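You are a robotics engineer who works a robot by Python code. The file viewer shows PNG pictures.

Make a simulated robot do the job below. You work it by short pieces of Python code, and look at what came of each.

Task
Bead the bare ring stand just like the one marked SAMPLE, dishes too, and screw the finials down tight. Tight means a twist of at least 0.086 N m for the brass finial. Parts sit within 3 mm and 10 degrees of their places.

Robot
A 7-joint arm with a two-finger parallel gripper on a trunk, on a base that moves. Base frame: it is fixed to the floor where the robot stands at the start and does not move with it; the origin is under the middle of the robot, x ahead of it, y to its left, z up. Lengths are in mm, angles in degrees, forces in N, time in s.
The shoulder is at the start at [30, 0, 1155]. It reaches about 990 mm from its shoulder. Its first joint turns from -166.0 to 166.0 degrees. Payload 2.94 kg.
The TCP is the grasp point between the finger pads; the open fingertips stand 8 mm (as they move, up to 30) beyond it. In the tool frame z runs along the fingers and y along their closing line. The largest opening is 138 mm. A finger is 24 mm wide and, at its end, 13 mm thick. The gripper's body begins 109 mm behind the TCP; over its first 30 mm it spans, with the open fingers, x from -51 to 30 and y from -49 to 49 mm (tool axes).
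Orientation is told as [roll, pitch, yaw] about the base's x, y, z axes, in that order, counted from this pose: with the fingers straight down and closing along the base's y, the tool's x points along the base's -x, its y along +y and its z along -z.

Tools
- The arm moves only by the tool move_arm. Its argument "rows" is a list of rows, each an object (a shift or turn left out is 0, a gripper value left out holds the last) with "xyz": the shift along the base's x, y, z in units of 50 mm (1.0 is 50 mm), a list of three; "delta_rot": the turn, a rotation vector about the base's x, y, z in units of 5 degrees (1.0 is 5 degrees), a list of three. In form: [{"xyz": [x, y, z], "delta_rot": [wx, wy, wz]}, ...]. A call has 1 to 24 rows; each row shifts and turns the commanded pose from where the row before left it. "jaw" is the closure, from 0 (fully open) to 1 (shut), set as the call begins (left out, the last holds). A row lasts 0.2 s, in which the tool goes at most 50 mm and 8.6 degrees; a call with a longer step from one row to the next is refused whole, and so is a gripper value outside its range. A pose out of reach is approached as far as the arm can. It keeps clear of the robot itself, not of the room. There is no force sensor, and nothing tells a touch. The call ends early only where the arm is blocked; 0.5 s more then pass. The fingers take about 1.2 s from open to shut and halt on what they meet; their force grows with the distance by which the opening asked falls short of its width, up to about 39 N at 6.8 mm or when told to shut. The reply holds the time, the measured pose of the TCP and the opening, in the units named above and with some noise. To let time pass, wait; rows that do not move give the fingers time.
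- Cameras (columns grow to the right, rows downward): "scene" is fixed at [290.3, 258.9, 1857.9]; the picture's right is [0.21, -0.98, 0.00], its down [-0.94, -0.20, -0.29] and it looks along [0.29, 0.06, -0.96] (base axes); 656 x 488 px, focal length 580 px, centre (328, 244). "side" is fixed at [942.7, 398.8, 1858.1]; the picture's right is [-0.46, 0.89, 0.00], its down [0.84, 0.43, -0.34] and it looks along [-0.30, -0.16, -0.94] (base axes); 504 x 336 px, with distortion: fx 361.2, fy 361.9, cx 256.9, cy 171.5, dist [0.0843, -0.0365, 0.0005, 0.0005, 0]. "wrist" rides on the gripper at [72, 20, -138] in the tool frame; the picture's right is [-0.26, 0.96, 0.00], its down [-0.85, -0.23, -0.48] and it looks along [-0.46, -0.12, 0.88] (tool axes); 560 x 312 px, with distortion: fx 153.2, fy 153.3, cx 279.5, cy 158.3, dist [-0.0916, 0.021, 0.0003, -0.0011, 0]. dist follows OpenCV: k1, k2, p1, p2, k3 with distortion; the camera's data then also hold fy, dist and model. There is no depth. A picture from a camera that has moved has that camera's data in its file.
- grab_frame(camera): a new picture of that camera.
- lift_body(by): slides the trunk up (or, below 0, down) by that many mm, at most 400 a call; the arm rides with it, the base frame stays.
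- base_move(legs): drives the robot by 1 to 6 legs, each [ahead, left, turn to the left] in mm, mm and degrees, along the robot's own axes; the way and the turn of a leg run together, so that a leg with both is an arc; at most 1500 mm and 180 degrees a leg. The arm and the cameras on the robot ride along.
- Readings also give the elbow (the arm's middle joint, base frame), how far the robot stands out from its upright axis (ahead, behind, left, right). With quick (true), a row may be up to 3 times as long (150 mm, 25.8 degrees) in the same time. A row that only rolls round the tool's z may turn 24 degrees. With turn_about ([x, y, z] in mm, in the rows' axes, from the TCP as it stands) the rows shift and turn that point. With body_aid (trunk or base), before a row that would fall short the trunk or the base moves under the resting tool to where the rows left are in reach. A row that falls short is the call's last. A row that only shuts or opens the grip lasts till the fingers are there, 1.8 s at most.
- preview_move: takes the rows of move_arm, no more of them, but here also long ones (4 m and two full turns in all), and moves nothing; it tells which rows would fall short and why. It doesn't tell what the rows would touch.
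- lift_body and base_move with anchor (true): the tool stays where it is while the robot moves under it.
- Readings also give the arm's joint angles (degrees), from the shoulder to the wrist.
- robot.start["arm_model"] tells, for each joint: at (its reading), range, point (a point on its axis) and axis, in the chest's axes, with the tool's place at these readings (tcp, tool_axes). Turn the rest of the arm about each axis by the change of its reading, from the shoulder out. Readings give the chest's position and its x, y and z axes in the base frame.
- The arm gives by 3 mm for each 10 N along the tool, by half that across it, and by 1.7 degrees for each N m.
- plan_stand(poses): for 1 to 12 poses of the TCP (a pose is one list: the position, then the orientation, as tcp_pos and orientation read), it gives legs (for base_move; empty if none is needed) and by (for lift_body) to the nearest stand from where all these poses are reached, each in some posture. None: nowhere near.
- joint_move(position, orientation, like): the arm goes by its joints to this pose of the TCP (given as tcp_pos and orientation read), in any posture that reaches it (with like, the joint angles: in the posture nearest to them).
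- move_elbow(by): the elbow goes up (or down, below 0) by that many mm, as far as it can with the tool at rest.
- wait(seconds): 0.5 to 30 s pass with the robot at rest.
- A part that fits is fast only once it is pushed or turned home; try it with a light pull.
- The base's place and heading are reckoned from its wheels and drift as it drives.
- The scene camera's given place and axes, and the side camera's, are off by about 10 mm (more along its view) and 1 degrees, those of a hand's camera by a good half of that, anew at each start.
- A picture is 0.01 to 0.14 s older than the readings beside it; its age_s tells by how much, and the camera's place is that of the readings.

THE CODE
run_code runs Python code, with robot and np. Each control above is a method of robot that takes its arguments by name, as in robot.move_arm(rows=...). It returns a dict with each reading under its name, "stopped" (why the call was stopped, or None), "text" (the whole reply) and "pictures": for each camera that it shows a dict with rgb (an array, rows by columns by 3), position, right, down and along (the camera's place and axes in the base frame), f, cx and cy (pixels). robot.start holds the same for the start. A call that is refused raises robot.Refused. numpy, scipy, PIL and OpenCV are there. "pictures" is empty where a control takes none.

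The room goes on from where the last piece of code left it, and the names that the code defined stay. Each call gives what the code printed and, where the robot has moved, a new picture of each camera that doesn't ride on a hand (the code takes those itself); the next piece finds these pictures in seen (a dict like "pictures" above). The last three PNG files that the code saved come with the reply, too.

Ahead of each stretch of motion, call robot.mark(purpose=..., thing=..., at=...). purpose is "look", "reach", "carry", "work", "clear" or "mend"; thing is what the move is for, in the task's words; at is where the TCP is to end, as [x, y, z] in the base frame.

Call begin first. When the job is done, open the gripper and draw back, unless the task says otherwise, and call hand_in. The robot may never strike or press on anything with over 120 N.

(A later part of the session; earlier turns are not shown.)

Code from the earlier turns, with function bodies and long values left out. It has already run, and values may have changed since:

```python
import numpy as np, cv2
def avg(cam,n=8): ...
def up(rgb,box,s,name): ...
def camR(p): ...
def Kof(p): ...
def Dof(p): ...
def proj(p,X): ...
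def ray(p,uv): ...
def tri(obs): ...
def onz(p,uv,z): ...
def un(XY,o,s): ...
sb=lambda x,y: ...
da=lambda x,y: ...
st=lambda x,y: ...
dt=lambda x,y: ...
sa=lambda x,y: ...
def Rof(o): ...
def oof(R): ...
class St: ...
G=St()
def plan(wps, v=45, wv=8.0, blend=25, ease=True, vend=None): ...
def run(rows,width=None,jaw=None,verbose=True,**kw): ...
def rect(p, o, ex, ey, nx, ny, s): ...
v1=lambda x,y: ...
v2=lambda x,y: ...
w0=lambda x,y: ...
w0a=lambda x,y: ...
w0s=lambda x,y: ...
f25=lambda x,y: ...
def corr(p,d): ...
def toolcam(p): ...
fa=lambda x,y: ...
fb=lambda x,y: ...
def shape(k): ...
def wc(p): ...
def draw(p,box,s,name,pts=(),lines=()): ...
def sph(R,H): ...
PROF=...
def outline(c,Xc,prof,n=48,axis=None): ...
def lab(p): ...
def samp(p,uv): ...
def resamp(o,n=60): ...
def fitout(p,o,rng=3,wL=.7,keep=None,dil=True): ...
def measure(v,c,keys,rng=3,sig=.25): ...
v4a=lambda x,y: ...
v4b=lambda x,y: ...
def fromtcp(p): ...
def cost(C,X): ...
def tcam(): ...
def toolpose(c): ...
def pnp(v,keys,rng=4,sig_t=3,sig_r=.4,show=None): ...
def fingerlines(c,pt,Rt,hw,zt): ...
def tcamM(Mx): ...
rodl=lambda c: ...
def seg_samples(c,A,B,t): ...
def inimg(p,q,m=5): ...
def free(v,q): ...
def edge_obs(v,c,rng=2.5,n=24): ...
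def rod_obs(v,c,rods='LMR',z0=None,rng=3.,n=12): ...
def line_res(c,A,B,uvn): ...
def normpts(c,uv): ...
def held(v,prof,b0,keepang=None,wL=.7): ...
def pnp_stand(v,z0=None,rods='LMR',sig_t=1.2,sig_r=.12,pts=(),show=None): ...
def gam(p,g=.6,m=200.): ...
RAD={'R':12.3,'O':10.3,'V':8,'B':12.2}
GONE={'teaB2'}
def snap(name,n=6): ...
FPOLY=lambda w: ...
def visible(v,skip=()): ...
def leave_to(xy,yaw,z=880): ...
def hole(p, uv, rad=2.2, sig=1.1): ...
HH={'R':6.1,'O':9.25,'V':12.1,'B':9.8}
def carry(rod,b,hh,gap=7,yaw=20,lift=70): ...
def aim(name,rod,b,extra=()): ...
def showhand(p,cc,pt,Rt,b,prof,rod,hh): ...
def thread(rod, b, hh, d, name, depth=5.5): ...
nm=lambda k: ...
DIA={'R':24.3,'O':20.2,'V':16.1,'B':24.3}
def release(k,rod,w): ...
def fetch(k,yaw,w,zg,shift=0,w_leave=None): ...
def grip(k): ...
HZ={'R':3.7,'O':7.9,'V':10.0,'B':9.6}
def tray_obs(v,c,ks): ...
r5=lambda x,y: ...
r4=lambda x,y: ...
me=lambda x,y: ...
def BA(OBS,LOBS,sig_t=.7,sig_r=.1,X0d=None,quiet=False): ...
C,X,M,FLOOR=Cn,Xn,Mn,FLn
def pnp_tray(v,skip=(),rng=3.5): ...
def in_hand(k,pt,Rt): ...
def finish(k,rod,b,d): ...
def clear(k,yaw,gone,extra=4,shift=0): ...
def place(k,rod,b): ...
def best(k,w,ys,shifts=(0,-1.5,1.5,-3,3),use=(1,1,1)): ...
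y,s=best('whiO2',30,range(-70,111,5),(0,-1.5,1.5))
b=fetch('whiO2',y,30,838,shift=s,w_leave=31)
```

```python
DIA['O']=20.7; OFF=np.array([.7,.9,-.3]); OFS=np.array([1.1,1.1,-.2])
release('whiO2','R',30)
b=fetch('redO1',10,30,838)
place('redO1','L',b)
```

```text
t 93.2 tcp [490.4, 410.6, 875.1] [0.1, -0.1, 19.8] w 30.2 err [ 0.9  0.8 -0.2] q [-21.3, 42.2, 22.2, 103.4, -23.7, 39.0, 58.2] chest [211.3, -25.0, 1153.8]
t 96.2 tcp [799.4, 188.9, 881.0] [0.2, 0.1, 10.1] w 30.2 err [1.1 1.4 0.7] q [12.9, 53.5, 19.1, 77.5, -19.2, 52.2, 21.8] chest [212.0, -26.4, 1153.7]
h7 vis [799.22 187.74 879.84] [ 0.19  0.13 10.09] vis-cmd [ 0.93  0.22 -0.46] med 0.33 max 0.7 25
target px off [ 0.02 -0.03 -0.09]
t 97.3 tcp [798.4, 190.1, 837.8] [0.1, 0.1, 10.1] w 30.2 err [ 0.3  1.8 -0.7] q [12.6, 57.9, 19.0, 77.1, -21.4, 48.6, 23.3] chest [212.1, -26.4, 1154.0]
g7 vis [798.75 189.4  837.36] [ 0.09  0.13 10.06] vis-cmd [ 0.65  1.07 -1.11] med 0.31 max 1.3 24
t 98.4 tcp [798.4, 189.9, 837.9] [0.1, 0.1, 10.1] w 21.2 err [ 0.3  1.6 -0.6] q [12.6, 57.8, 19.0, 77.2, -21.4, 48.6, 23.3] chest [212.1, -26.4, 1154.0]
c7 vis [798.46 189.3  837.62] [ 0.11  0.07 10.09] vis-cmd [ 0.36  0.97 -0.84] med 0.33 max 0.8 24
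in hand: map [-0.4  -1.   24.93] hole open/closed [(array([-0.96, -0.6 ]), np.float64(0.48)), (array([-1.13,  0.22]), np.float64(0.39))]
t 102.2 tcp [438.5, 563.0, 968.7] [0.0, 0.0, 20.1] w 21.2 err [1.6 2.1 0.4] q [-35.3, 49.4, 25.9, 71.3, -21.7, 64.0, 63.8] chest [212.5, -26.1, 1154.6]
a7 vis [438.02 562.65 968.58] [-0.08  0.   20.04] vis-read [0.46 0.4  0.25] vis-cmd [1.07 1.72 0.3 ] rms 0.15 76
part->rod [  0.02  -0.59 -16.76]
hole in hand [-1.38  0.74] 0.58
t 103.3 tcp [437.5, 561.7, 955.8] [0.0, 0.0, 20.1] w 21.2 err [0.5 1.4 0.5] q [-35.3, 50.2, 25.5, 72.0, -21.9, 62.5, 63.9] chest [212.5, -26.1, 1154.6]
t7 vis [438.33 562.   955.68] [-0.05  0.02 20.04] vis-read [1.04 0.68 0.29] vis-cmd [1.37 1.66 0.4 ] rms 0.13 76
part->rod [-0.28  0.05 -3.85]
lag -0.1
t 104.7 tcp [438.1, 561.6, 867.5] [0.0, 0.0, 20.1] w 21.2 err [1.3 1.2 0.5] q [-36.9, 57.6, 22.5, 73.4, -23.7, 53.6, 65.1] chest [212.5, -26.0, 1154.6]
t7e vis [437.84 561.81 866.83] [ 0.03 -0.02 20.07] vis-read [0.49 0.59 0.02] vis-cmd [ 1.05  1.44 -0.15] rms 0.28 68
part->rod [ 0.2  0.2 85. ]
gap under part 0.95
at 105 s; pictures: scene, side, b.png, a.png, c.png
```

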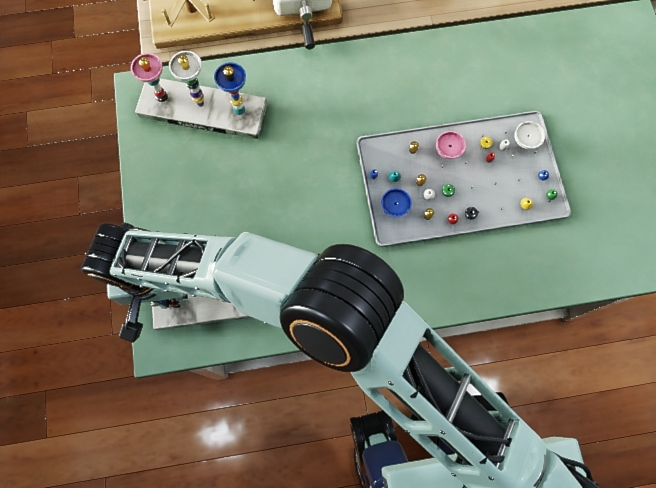

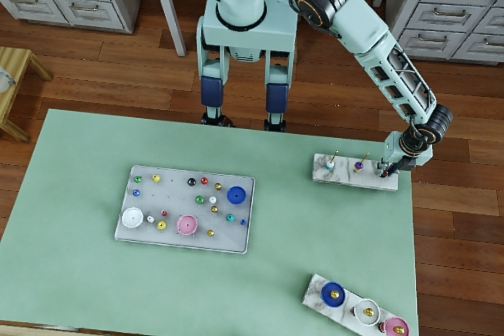

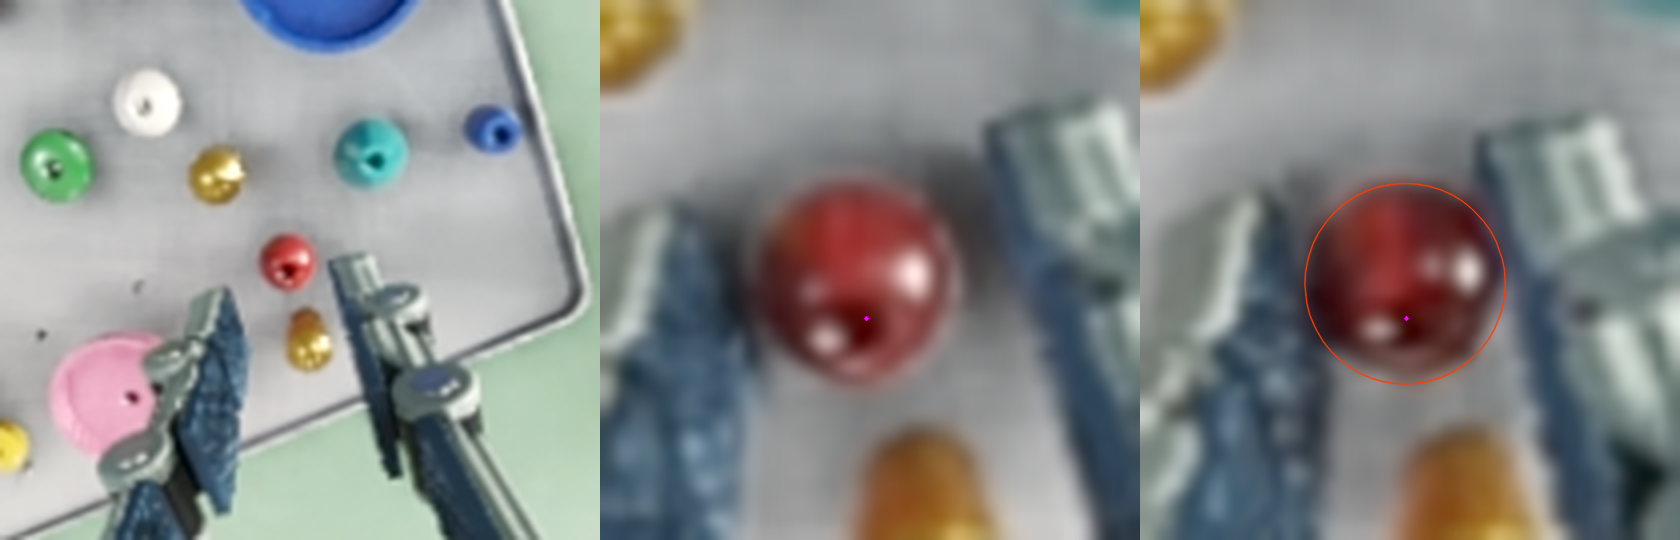

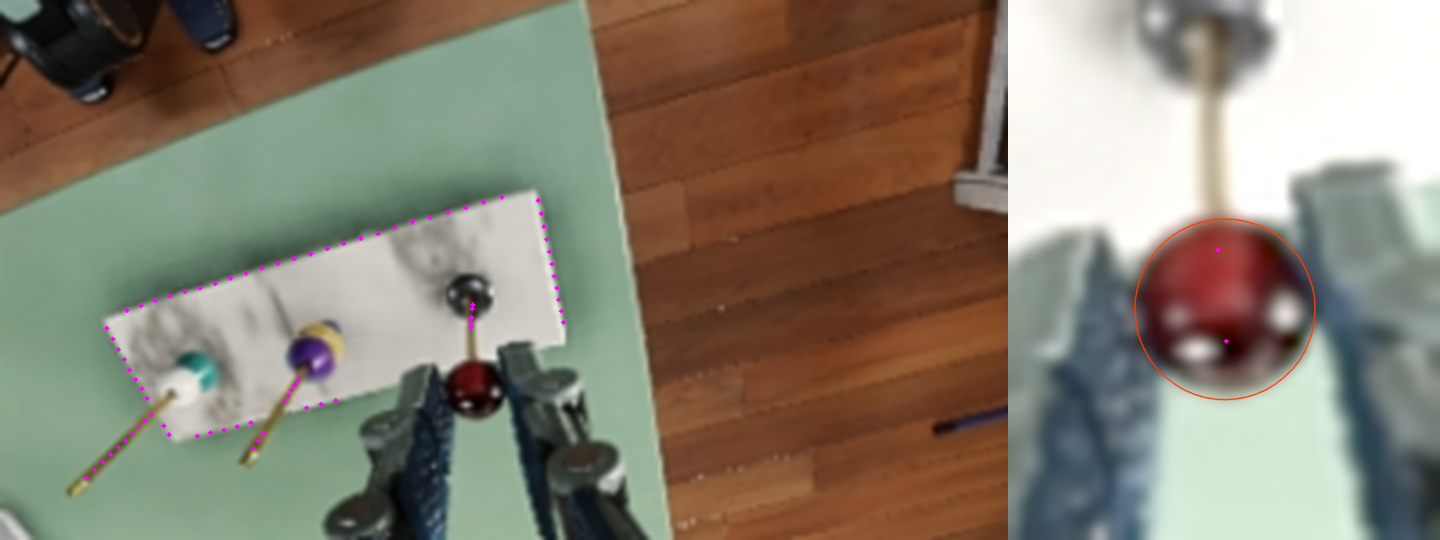

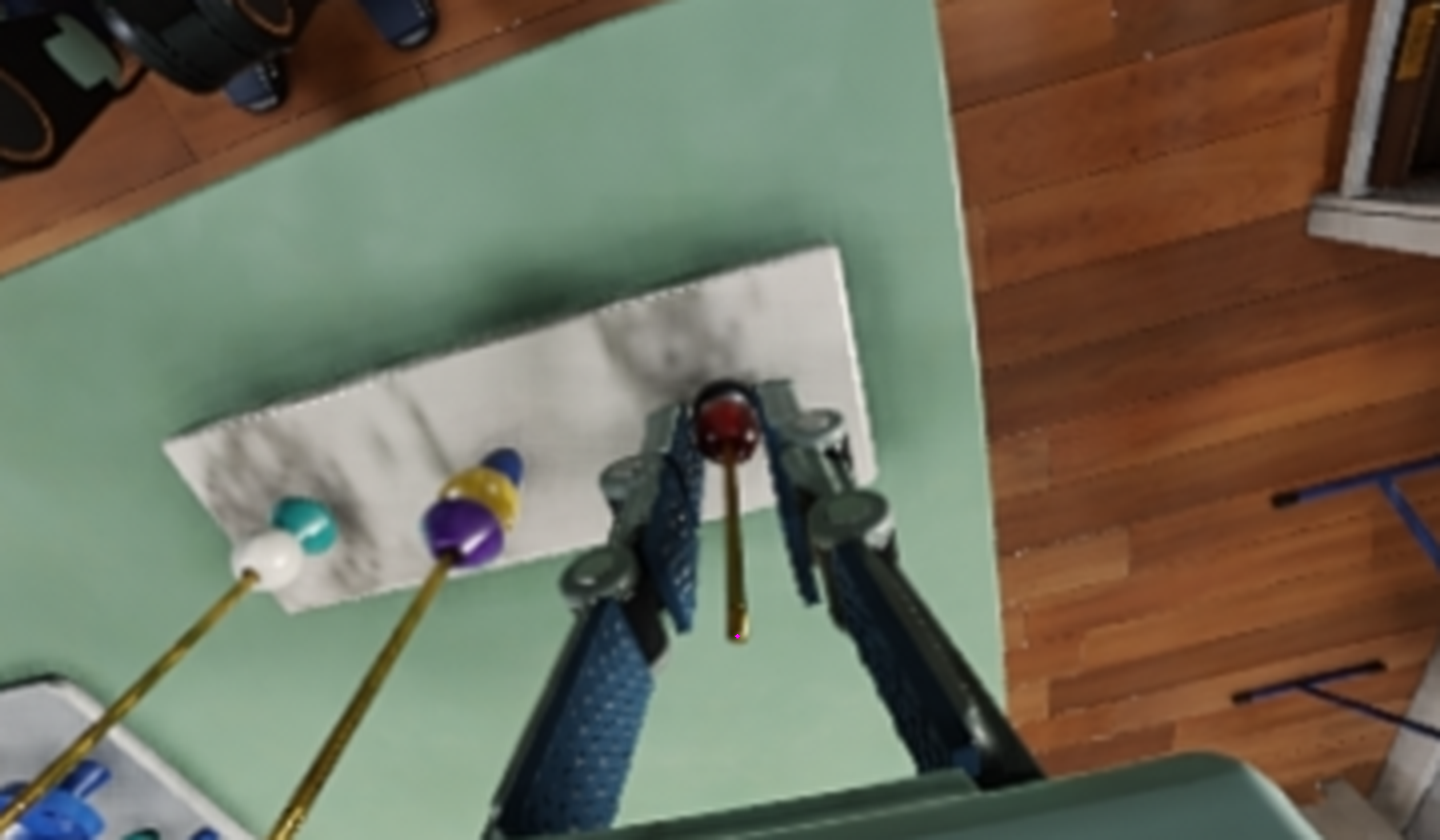

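```python
y,s=best('yelR2',32,range(-70,111,5),(0,-1.5,1.5))
GONE.add('yelR2'); best('whiV',25,range(-70,111,5)); GONE.discard('yelR2'); best('whiV',25,range(-70,111,5))
release('redO1','L',32)
b=fetch('yelR2',y,32,837,shift=s)
place('yelR2','R',b)
```

```text
yelR2 [(np.float64(4.66041649971816), 45, 1.5, array([ 6.4, 24. ,  3.5])), (np.float64(4.609646495079215), 45, 0, array([ 4.9, 25.4,  4.3])), (np.float64(4.567923146119705), 50, 0, array([ 6.9, 23.6,  2.9]))]
whiV [(np.float64(4.0688902182447295), 105, 3, array([ 6.1, 34.1,  4.3])), (np.float64(4.063959765326399), 110, 3, array([ 6.8, 35.2,  4.2])), (np.float64(4.063959765326392), -70, -3, array([ 6.8, 35.2,  4.2]))]
whiV [(np.float64(4.0688902182447295), 105, 3, array([ 6.1, 34.1,  4.3])), (np.float64(3.182972961048564), -70, -3, array([ 5.3, 35.2,  4.2])), (np.float64(3.182972961048564), 110, 3, array([ 5.3, 35.2,  4.2]))]
t 105.3 tcp [438.1, 561.5, 867.8] [0.0, 0.0, 20.1] w 32.0 err [1.3 1.1 0.8] q [-36.9, 57.5, 22.5, 73.4, -23.7, 53.5, 65.1] chest [212.5, -26.1, 1154.6]
t 109.5 tcp [873.4, 54.6, 880.3] [0.0, 0.1, 44.9] w 32.0 err [ 0.9 -0.  -0. ] q [29.5, 61.8, 28.8, 64.5, -29.2, 60.4, -23.2] chest [212.6, -26.1, 1154.4]
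h8 vis [872.58  54.27 879.18] [-0.01 -0.01 44.85] vis-cmd [ 0.06 -0.34 -1.12] med 0.31 max 1.2 20
target px off [-0.45  0.25  0.06]
t 110.9 tcp [873.7, 55.9, 837.6] [-0.2, 0.0, 45.0] w 32.0 err [ 0.7 -0.1 -0.5] q [28.4, 65.7, 27.3, 63.6, -30.0, 57.0, -22.8] chest [212.5, -26.1, 1154.4]
g8 vis [873.65  56.11 837.41] [-0.13 -0.09 44.91] vis-cmd [ 0.63  0.12 -0.71] med 0.59 max 1.4 16
t 111.6 tcp [873.7, 55.9, 837.6] [-0.2, 0.0, 45.0] w 24.9 err [ 0.7 -0.1 -0.5] q [28.4, 65.7, 27.3, 63.7, -30.0, 57.0, -22.8] chest [212.5, -26.1, 1154.4]
c8 vis [873.61  56.12 837.44] [-0.13 -0.08 44.92] vis-cmd [ 0.59  0.13 -0.68] med 0.64 max 1.4 17
in hand: map [ 2.25 -0.1  28.19] hole open/closed [(array([ 1.78, -0.47]), np.float64(0.28)), (array([ 1.59, -0.17]), np.float64(0.25))]
t 115.2 tcp [492.9, 409.7, 988.7] [0.0, 0.1, 20.1] w 24.9 err [ 0.1 -1.1  1.7] q [-15.3, 31.6, 30.0, 100.6, -19.1, 52.8, 54.2] chest [212.6, -26.2, 1154.7]
a8 vis [492.55 410.89 988.24] [ 0.15  0.12 20.1 ] vis-read [-0.46 -0.12  0.76] vis-cmd [-0.25  0.09  1.22] rms 0.12 85
part->rod [  1.43   0.97 -14.52]
hole in hand [ 1.07 -0.15] 0.59
t 116.3 tcp [495.4, 411.0, 975.5] [0.0, 0.0, 20.2] w 24.9 err [ 1.2 -0.8  2.4] q [-14.9, 33.6, 30.5, 100.6, -20.9, 51.4, 55.4] chest [212.6, -26.1, 1155.1]
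t8 vis [495.02 412.56 973.4 ] [ 0.29  0.02 20.17] vis-read [ 0.32  0.47 -0.09] vis-cmd [0.79 0.79 0.3 ] rms 0.14 83
part->rod [-1.06 -0.78  0.32]
lag 0.92
t 117.6 tcp [495.1, 412.0, 894.4] [0.0, 0.0, 20.2] w 24.9 err [1.5 0.7 1.3] q [-18.5, 41.3, 25.7, 102.5, -25.2, 41.9, 58.6] chest [212.6, -26.1, 1155.1]
t8e vis [494.98 412.18 893.71] [ 0.17  0.09 20.18] vis-read [ 0.6  -0.08  0.56] vis-cmd [1.38 0.88 0.62] rms 0.21 73
part->rod [-1.01 -0.34 80.01]
gap under part 1.83
at 118 s; pictures: scene, side, b.png, a.png, c.png
```

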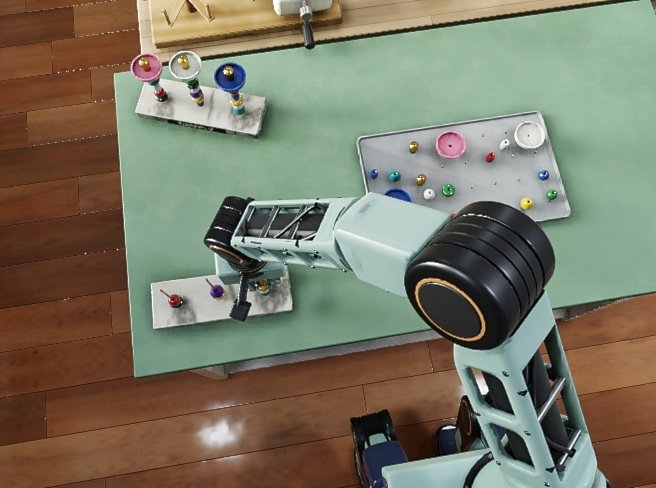

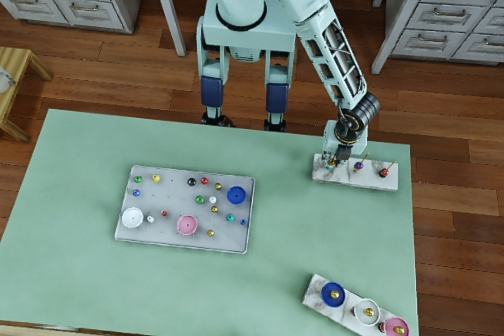

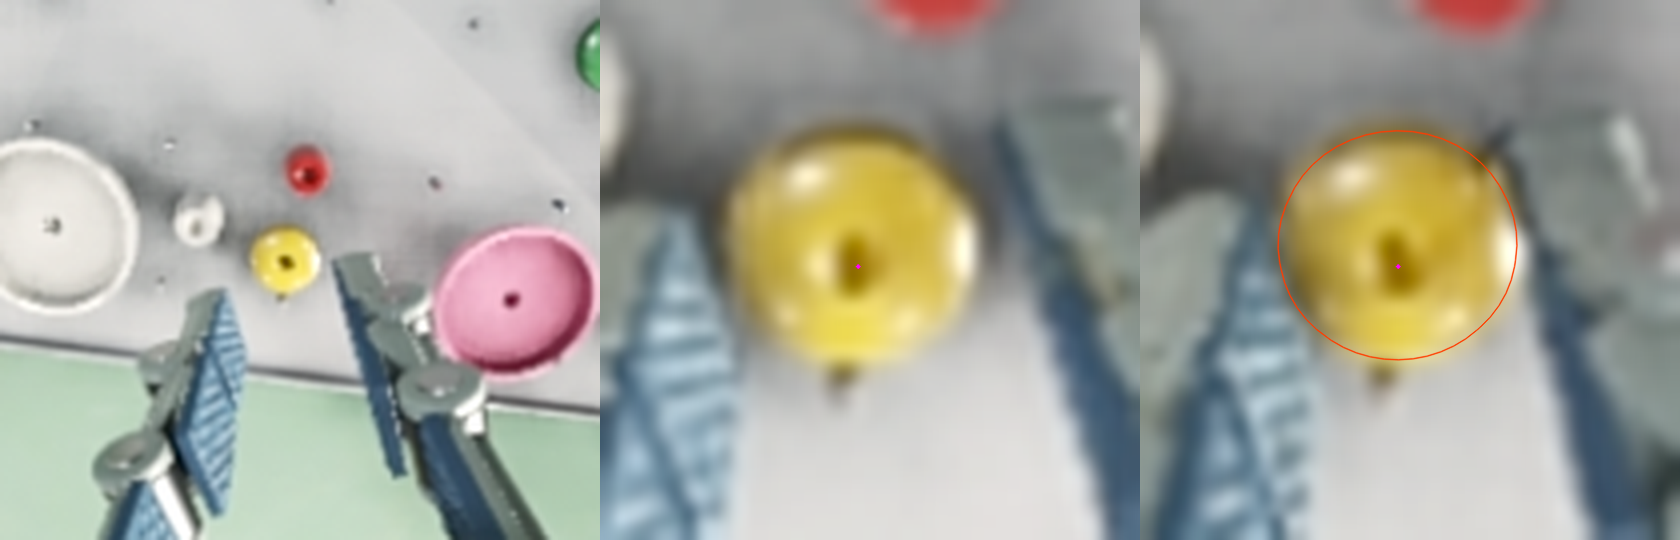

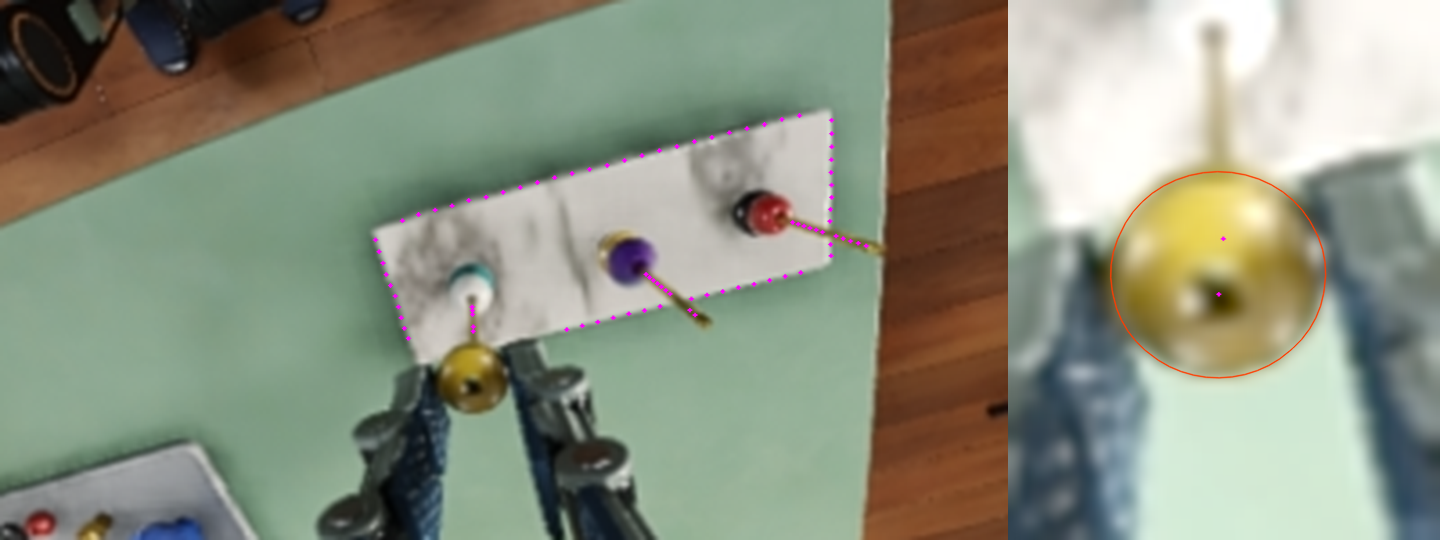

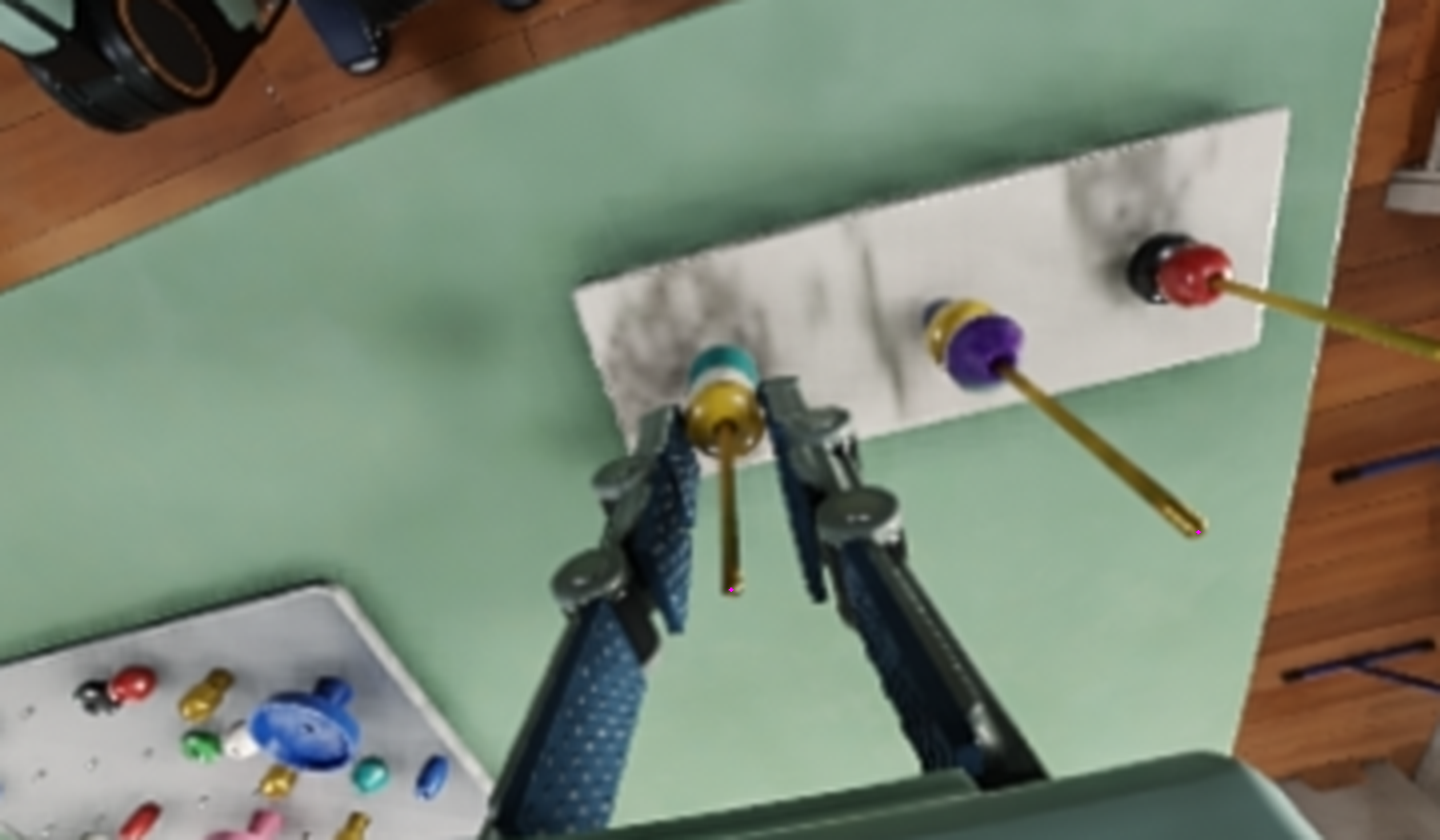

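```python
print(clear('whiV',108,GONE,7.5,3),clear('whiV',108,GONE,4.5,3))
release('yelR2','R',31)
b=fetch('whiV',108,25,840.5,shift=3,w_leave=31)
place('whiV','L',b)
```

```text
(np.float64(6.545909929730577), np.float64(31.743334950528528), np.float64(2.330938640797182)) (np.float64(6.545909929730577), np.float64(34.74236626342365), np.float64(4.480313654174809))
t 118.2 tcp [495.1, 412.0, 894.7] [0.0, 0.0, 20.2] w 30.9 err [1.5 0.7 1.6] q [-18.5, 41.3, 25.7, 102.5, -25.2, 41.9, 58.6] chest [212.5, -26.1, 1155.1]
t 121.8 tcp [869.5, 22.8, 881.5] [0.3, -0.1, 108.2] w 30.9 err [-0.7  1.2  1.2] q [38.9, 65.0, 42.4, 65.8, -42.5, 64.4, -82.9] chest [212.5, -26.1, 1154.6]
h9 vis [870.6   22.02 881.2 ] [  0.28  -0.16 108.16] vis-cmd [0.41 0.43 0.9 ] med 0.38 max 0.6 10
target px off [-0.37 -2.44 -0.22]
Traceback (most recent call last):
  File "code53", line 4, in <module>
    b=fetch('whiV',108,25,840.5,shift=3,w_leave=31)
  File "code43", line 16, in fetch
    if np.hypot(*x[:2])>1.5: draw(p,(170,40,470,220),5,'a.png',[],p['L']+[outline(cc,X[k],PROF[shape(k)])]); raise RuntimeError('bead moved')
                                                                                                             ^^^^^^^^^^^^^^^^^^^^^^^^^^^^^^^^
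RuntimeError: bead moved
at 122 s; pictures: scene, side, a.png
```

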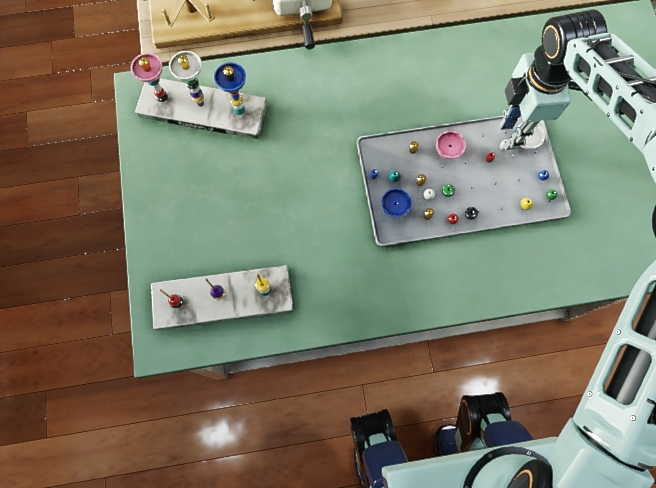

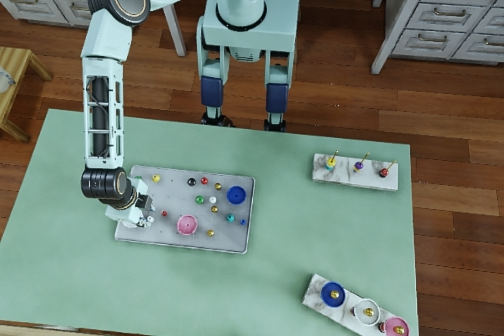

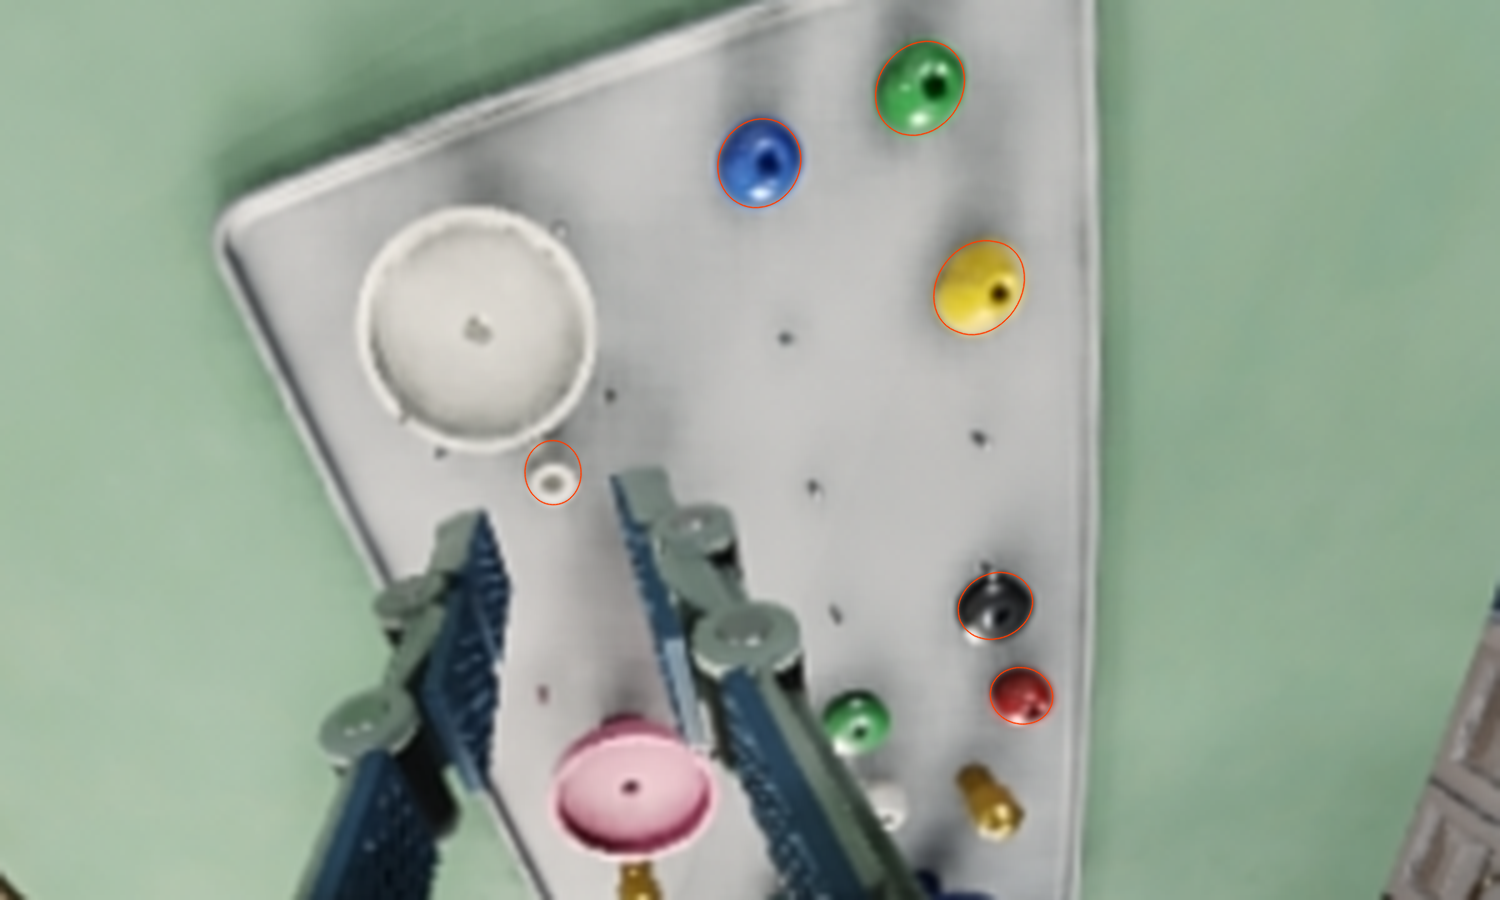

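```python
def descend(k,yaw,w,zg,shift=0):
    n=str(G.n); pt,Rt=toolpose(G.views['h'+n]['cc'])
    ex=np.array([np.cos(np.radians(yaw)),np.sin(np.radians(yaw)),0]); tg=X[k]+shift*ex
    d=tg-(pt+Rt@[0,-.2,25]); d[2]=zg-pt[2]
    run(plan([(G.cp+[d[0],d[1],-12],G.cR),(G.cp+d,G.cR)],v=14,blend=5),width=w)
    p=snap('g'+n); cc,pt,Rt=pnp_tray('g'+n,[k])
    if pt[2]>zg+1.8: draw(gam(p),(245,115,320,180),12,'a.png'); raise RuntimeError('held back')
    return grip(k)
b=descend('whiV',108,25,840.5,3)
print(G.r['elbow'])
place('whiV','L',b)
```

```text
t 123.3 tcp [871.1, 23.1, 840.8] [0.3, -0.1, 108.2] w 24.9 err [0.7 1.1 1.2] q [37.8, 68.6, 40.5, 65.1, -43.6, 61.0, -82.5] chest [212.5, -26.1, 1154.5]
g9 vis [871.54  22.61 840.5 ] [  0.29  -0.12 108.05] vis-cmd [1.12 0.64 0.9 ] med 0.36 max 0.7 10
t 123.8 tcp [871.2, 23.1, 840.8] [0.3, -0.1, 108.2] w 16.2 err [0.8 1.1 1.2] q [37.8, 68.5, 40.5, 65.1, -43.6, 61.0, -82.5] chest [212.5, -26.1, 1154.5]
c9 vis [871.5   22.57 840.45] [  0.29  -0.12 108.05] vis-cmd [1.08 0.6  0.85] med 0.35 max 0.7 10
in hand: map [ 2.94  0.48 25.22] hole open/closed [(array([2.99, 0.27]), np.float64(0.22)), (array([2.27, 0.02]), np.float64(0.19))]
[576.0, -93.7, 1261.0]
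t 128.2 tcp [440.7, 562.1, 972.4] [0.1, 0.0, 20.1] w 16.2 err [ 0.4 -0.1  1. ] q [-33.2, 50.0, 29.3, 71.0, -24.4, 65.0, 64.8] chest [212.6, -26.0, 1154.6]
a9 vis [441.18 562.88 971.85] [ 0.    0.02 20.11] vis-read [0.5  0.21 0.04] vis-cmd [0.87 0.73 0.42] rms 0.16 80
part->rod [  0.24   0.38 -19.73]
hole in hand [2.23 0.23] 0.72
t 129.4 tcp [440.7, 563.4, 959.9] [0.1, 0.0, 20.1] w 16.2 err [0.1 0.9 1.6] q [-33.4, 50.9, 28.9, 71.3, -24.7, 63.6, 64.9] chest [212.5, -26.1, 1154.6]
t9 vis [441.42 563.42 959.34] [ 0.01 -0.02 20.19] vis-read [0.48 0.04 0.5 ] vis-cmd [0.86 0.89 1.05] rms 0.14 77
part->rod [-0.02 -0.17 -7.22]
lag -0.62
t 130.9 tcp [441.7, 562.8, 889.9] [0.1, 0.0, 20.1] w 16.2 err [1.2 0.4 1.9] q [-33.8, 56.7, 27.8, 72.8, -27.7, 56.9, 66.8] chest [212.5, -26.2, 1154.3]
t9e vis [441.38 563.32 889.72] [ 0.08 -0.05 20.17] vis-read [0.29 0.23 1.14] vis-cmd [0.83 0.89 1.75] rms 0.21 69
part->rod [ 0.03 -0.1  62.4 ]
gap under part 2.2
at 131 s; pictures: scene, side, b.png, a.png, c.png
```

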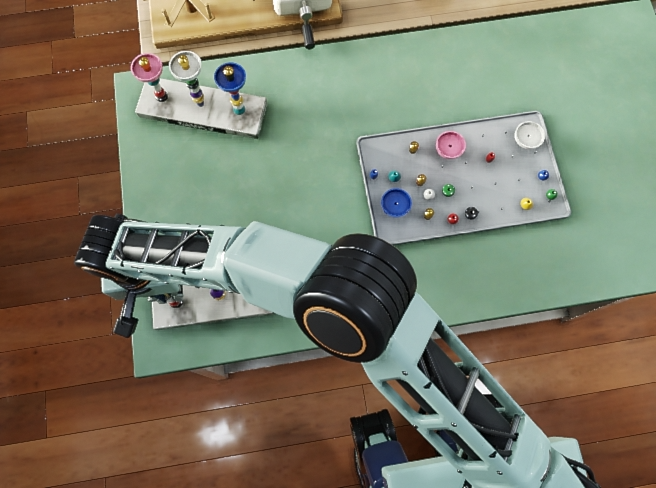

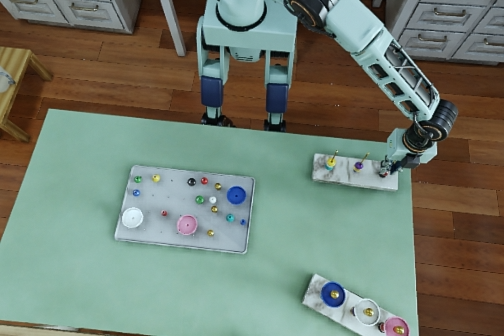

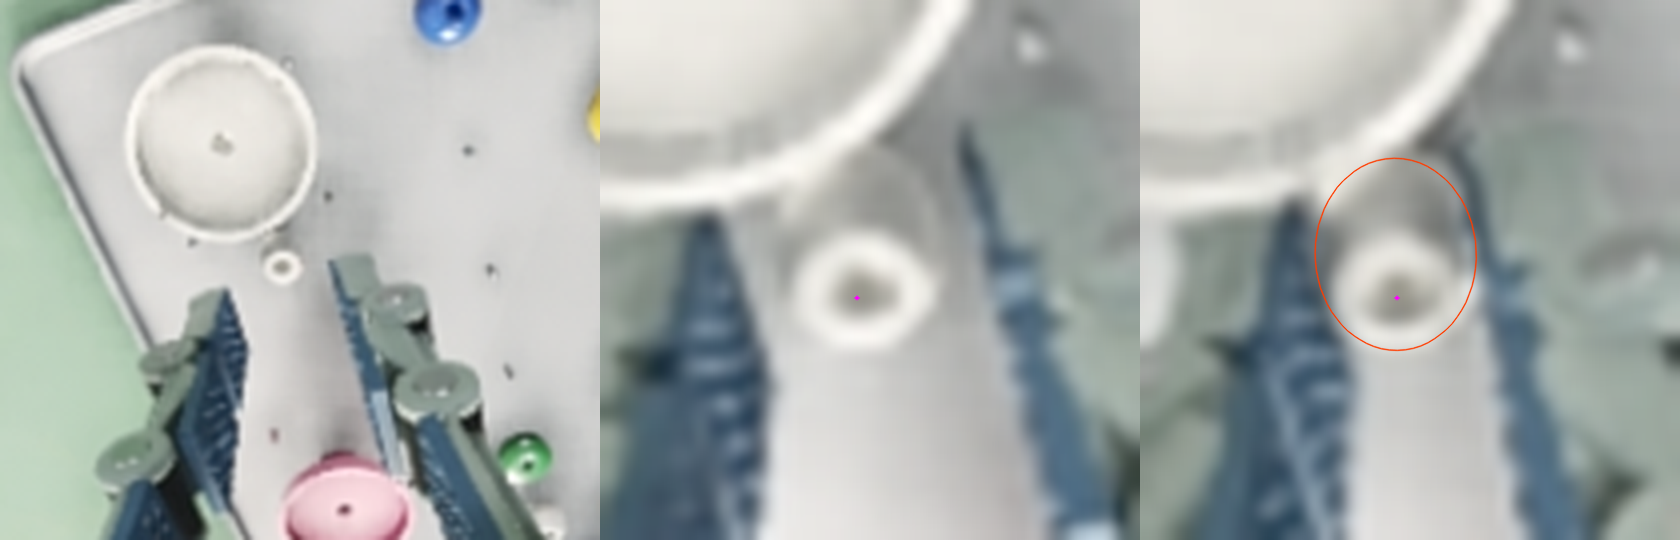

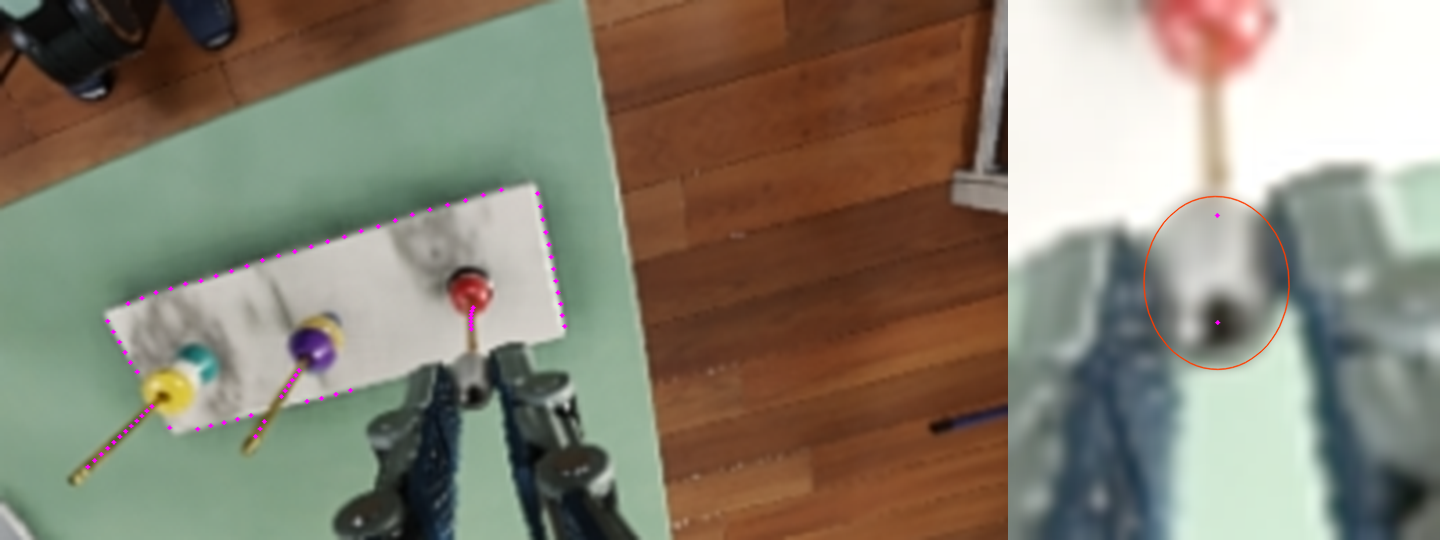

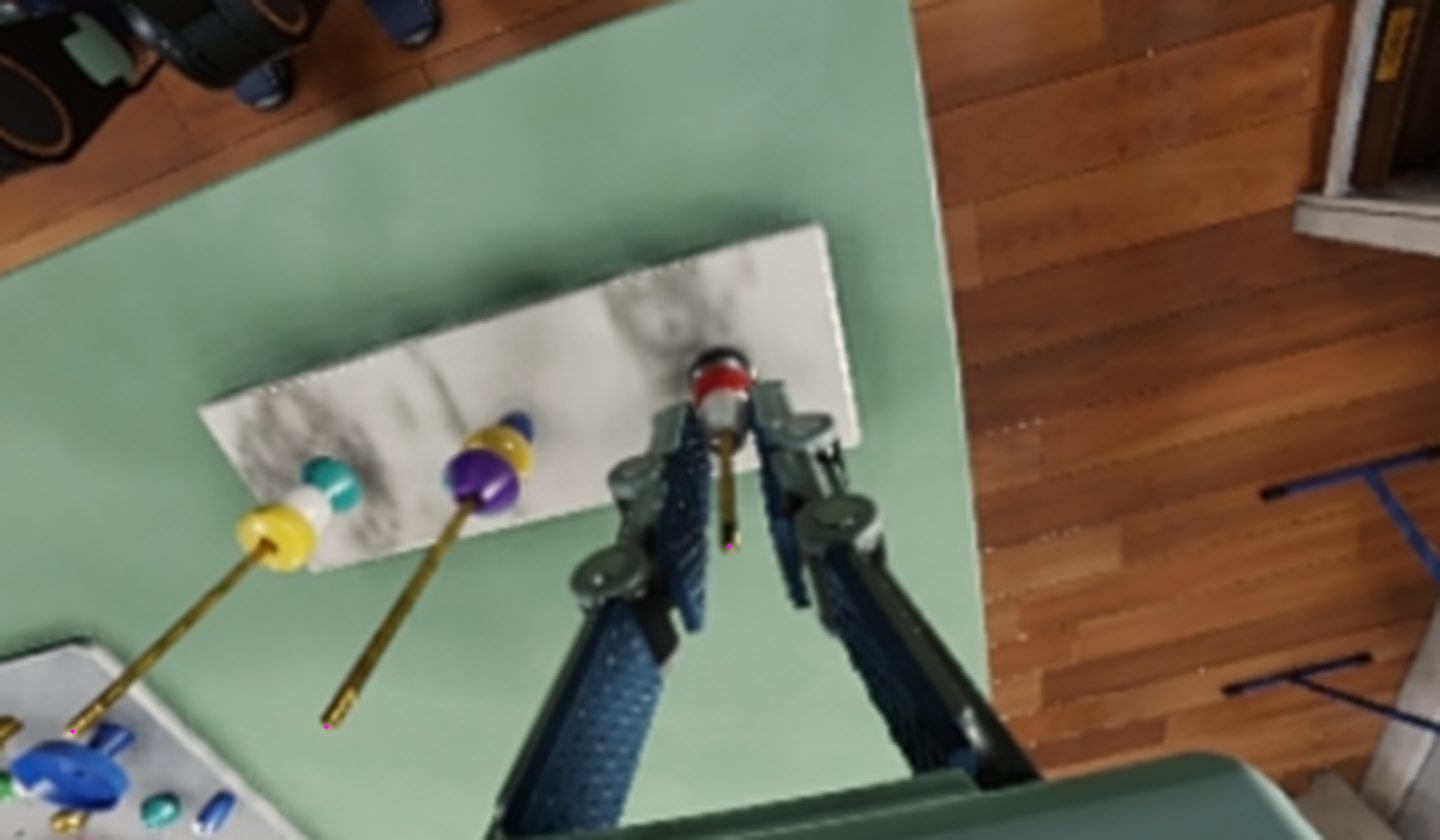

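```python
print(clear('bluV1',65,GONE,5,0))
OFF=np.array([.8,.6,.2]); OFS=np.array([.9,.9,.4])
release('whiV','L',26)
b=fetch('bluV1',65,26,842)
place('bluV1','R',b)
```

```text
(np.float64(9.871309745325735), np.float64(0.0), np.float64(108.72335309179213))
t 131.4 tcp [441.6, 562.6, 889.5] [0.1, 0.0, 20.1] w 25.6 err [1.1 0.2 1.5] q [-33.8, 56.7, 27.8, 72.9, -27.7, 56.9, 66.8] chest [212.5, -26.1, 1154.3]
t 134.7 tcp [758.1, 259.7, 881.3] [0.0, -0.1, 65.0] w 25.6 err [0.7 0.5 1.5] q [15.5, 56.6, 36.7, 80.4, -37.3, 55.2, -13.7] chest [212.5, -26.1, 1154.7]
h10 vis [757.64 260.05 881.02] [-0.14 -0.02 64.93] vis-cmd [0.19 0.89 1.22] med 0.25 max 0.8 10
target px off [-0.31  0.04 -0.34]
t 135.7 tcp [758.3, 259.7, 842.4] [0.0, -0.1, 65.0] w 25.6 err [0.5 0.7 1.6] q [14.3, 60.3, 34.5, 79.7, -38.7, 51.9, -13.1] chest [212.5, -26.1, 1154.8]
g10 vis [758.98 259.06 842.24] [-0.07 -0.05 64.99] vis-cmd [1.17 0.09 1.46] med 0.35 max 0.8 8
t 136.5 tcp [758.5, 259.7, 842.4] [0.0, -0.1, 65.0] w 16.5 err [0.7 0.7 1.6] q [14.3, 60.3, 34.5, 79.7, -38.7, 51.9, -13.1] chest [212.5, -26.1, 1154.8]
c10 vis [759.18 259.18 842.05] [-0.08 -0.11 64.96] vis-cmd [1.37 0.2  1.27] med 0.47 max 0.7 8
in hand: map [-0.08  1.13 27.04] hole open/closed [(array([-1.02,  1.49]), np.float64(0.61)), (array([-1.05,  0.54]), np.float64(0.49))]
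t 139.4 tcp [492.3, 411.2, 993.4] [-0.1, 0.0, 20.0] w 16.5 err [1.7 1.1 2.1] q [-12.4, 32.4, 34.3, 100.1, -21.8, 54.4, 56.5] chest [212.4, -26.2, 1154.2]
a10 vis [491.76 410.99 992.7 ] [-0.05  0.01 20.13] vis-read [0.11 0.04 0.5 ] vis-cmd [1.12 0.85 1.43] rms 0.14 82
part->rod [ -0.23   0.08 -20.13]
hole in hand [-2.06  0.57] 0.63
t 140.7 tcp [490.6, 412.1, 978.5] [-0.1, -0.1, 20.1] w 16.5 err [0.2 1.9 0.8] q [-13.0, 33.5, 33.5, 100.9, -22.6, 52.5, 57.0] chest [212.5, -26.1, 1154.2]
t10 vis [491.75 410.82 978.75] [-0.01 -0.03 20.15] vis-read [ 0.7  -0.02  0.58] vis-cmd [1.33 0.6  1.  ] rms 0.15 78
part->rod [-0.22  0.22 -6.18]
lag 0.42
t 141.8 tcp [491.9, 410.5, 910.6] [-0.1, -0.1, 20.1] w 16.5 err [1.6 0.1 1.2] q [-16.2, 39.8, 29.1, 102.8, -26.6, 44.4, 60.0] chest [212.5, -26.1, 1154.2]
t10e vis [491.91 410.87 910.6 ] [-0.06  0.08 20.13] vis-read [ 0.88 -0.03  0.69] vis-cmd [1.63 0.52 1.17] rms 0.2 72
part->rod [-0.35  0.21 61.97]
gap under part 1.67
at 142 s; pictures: scene, side, b.png, a.png, c.png
```

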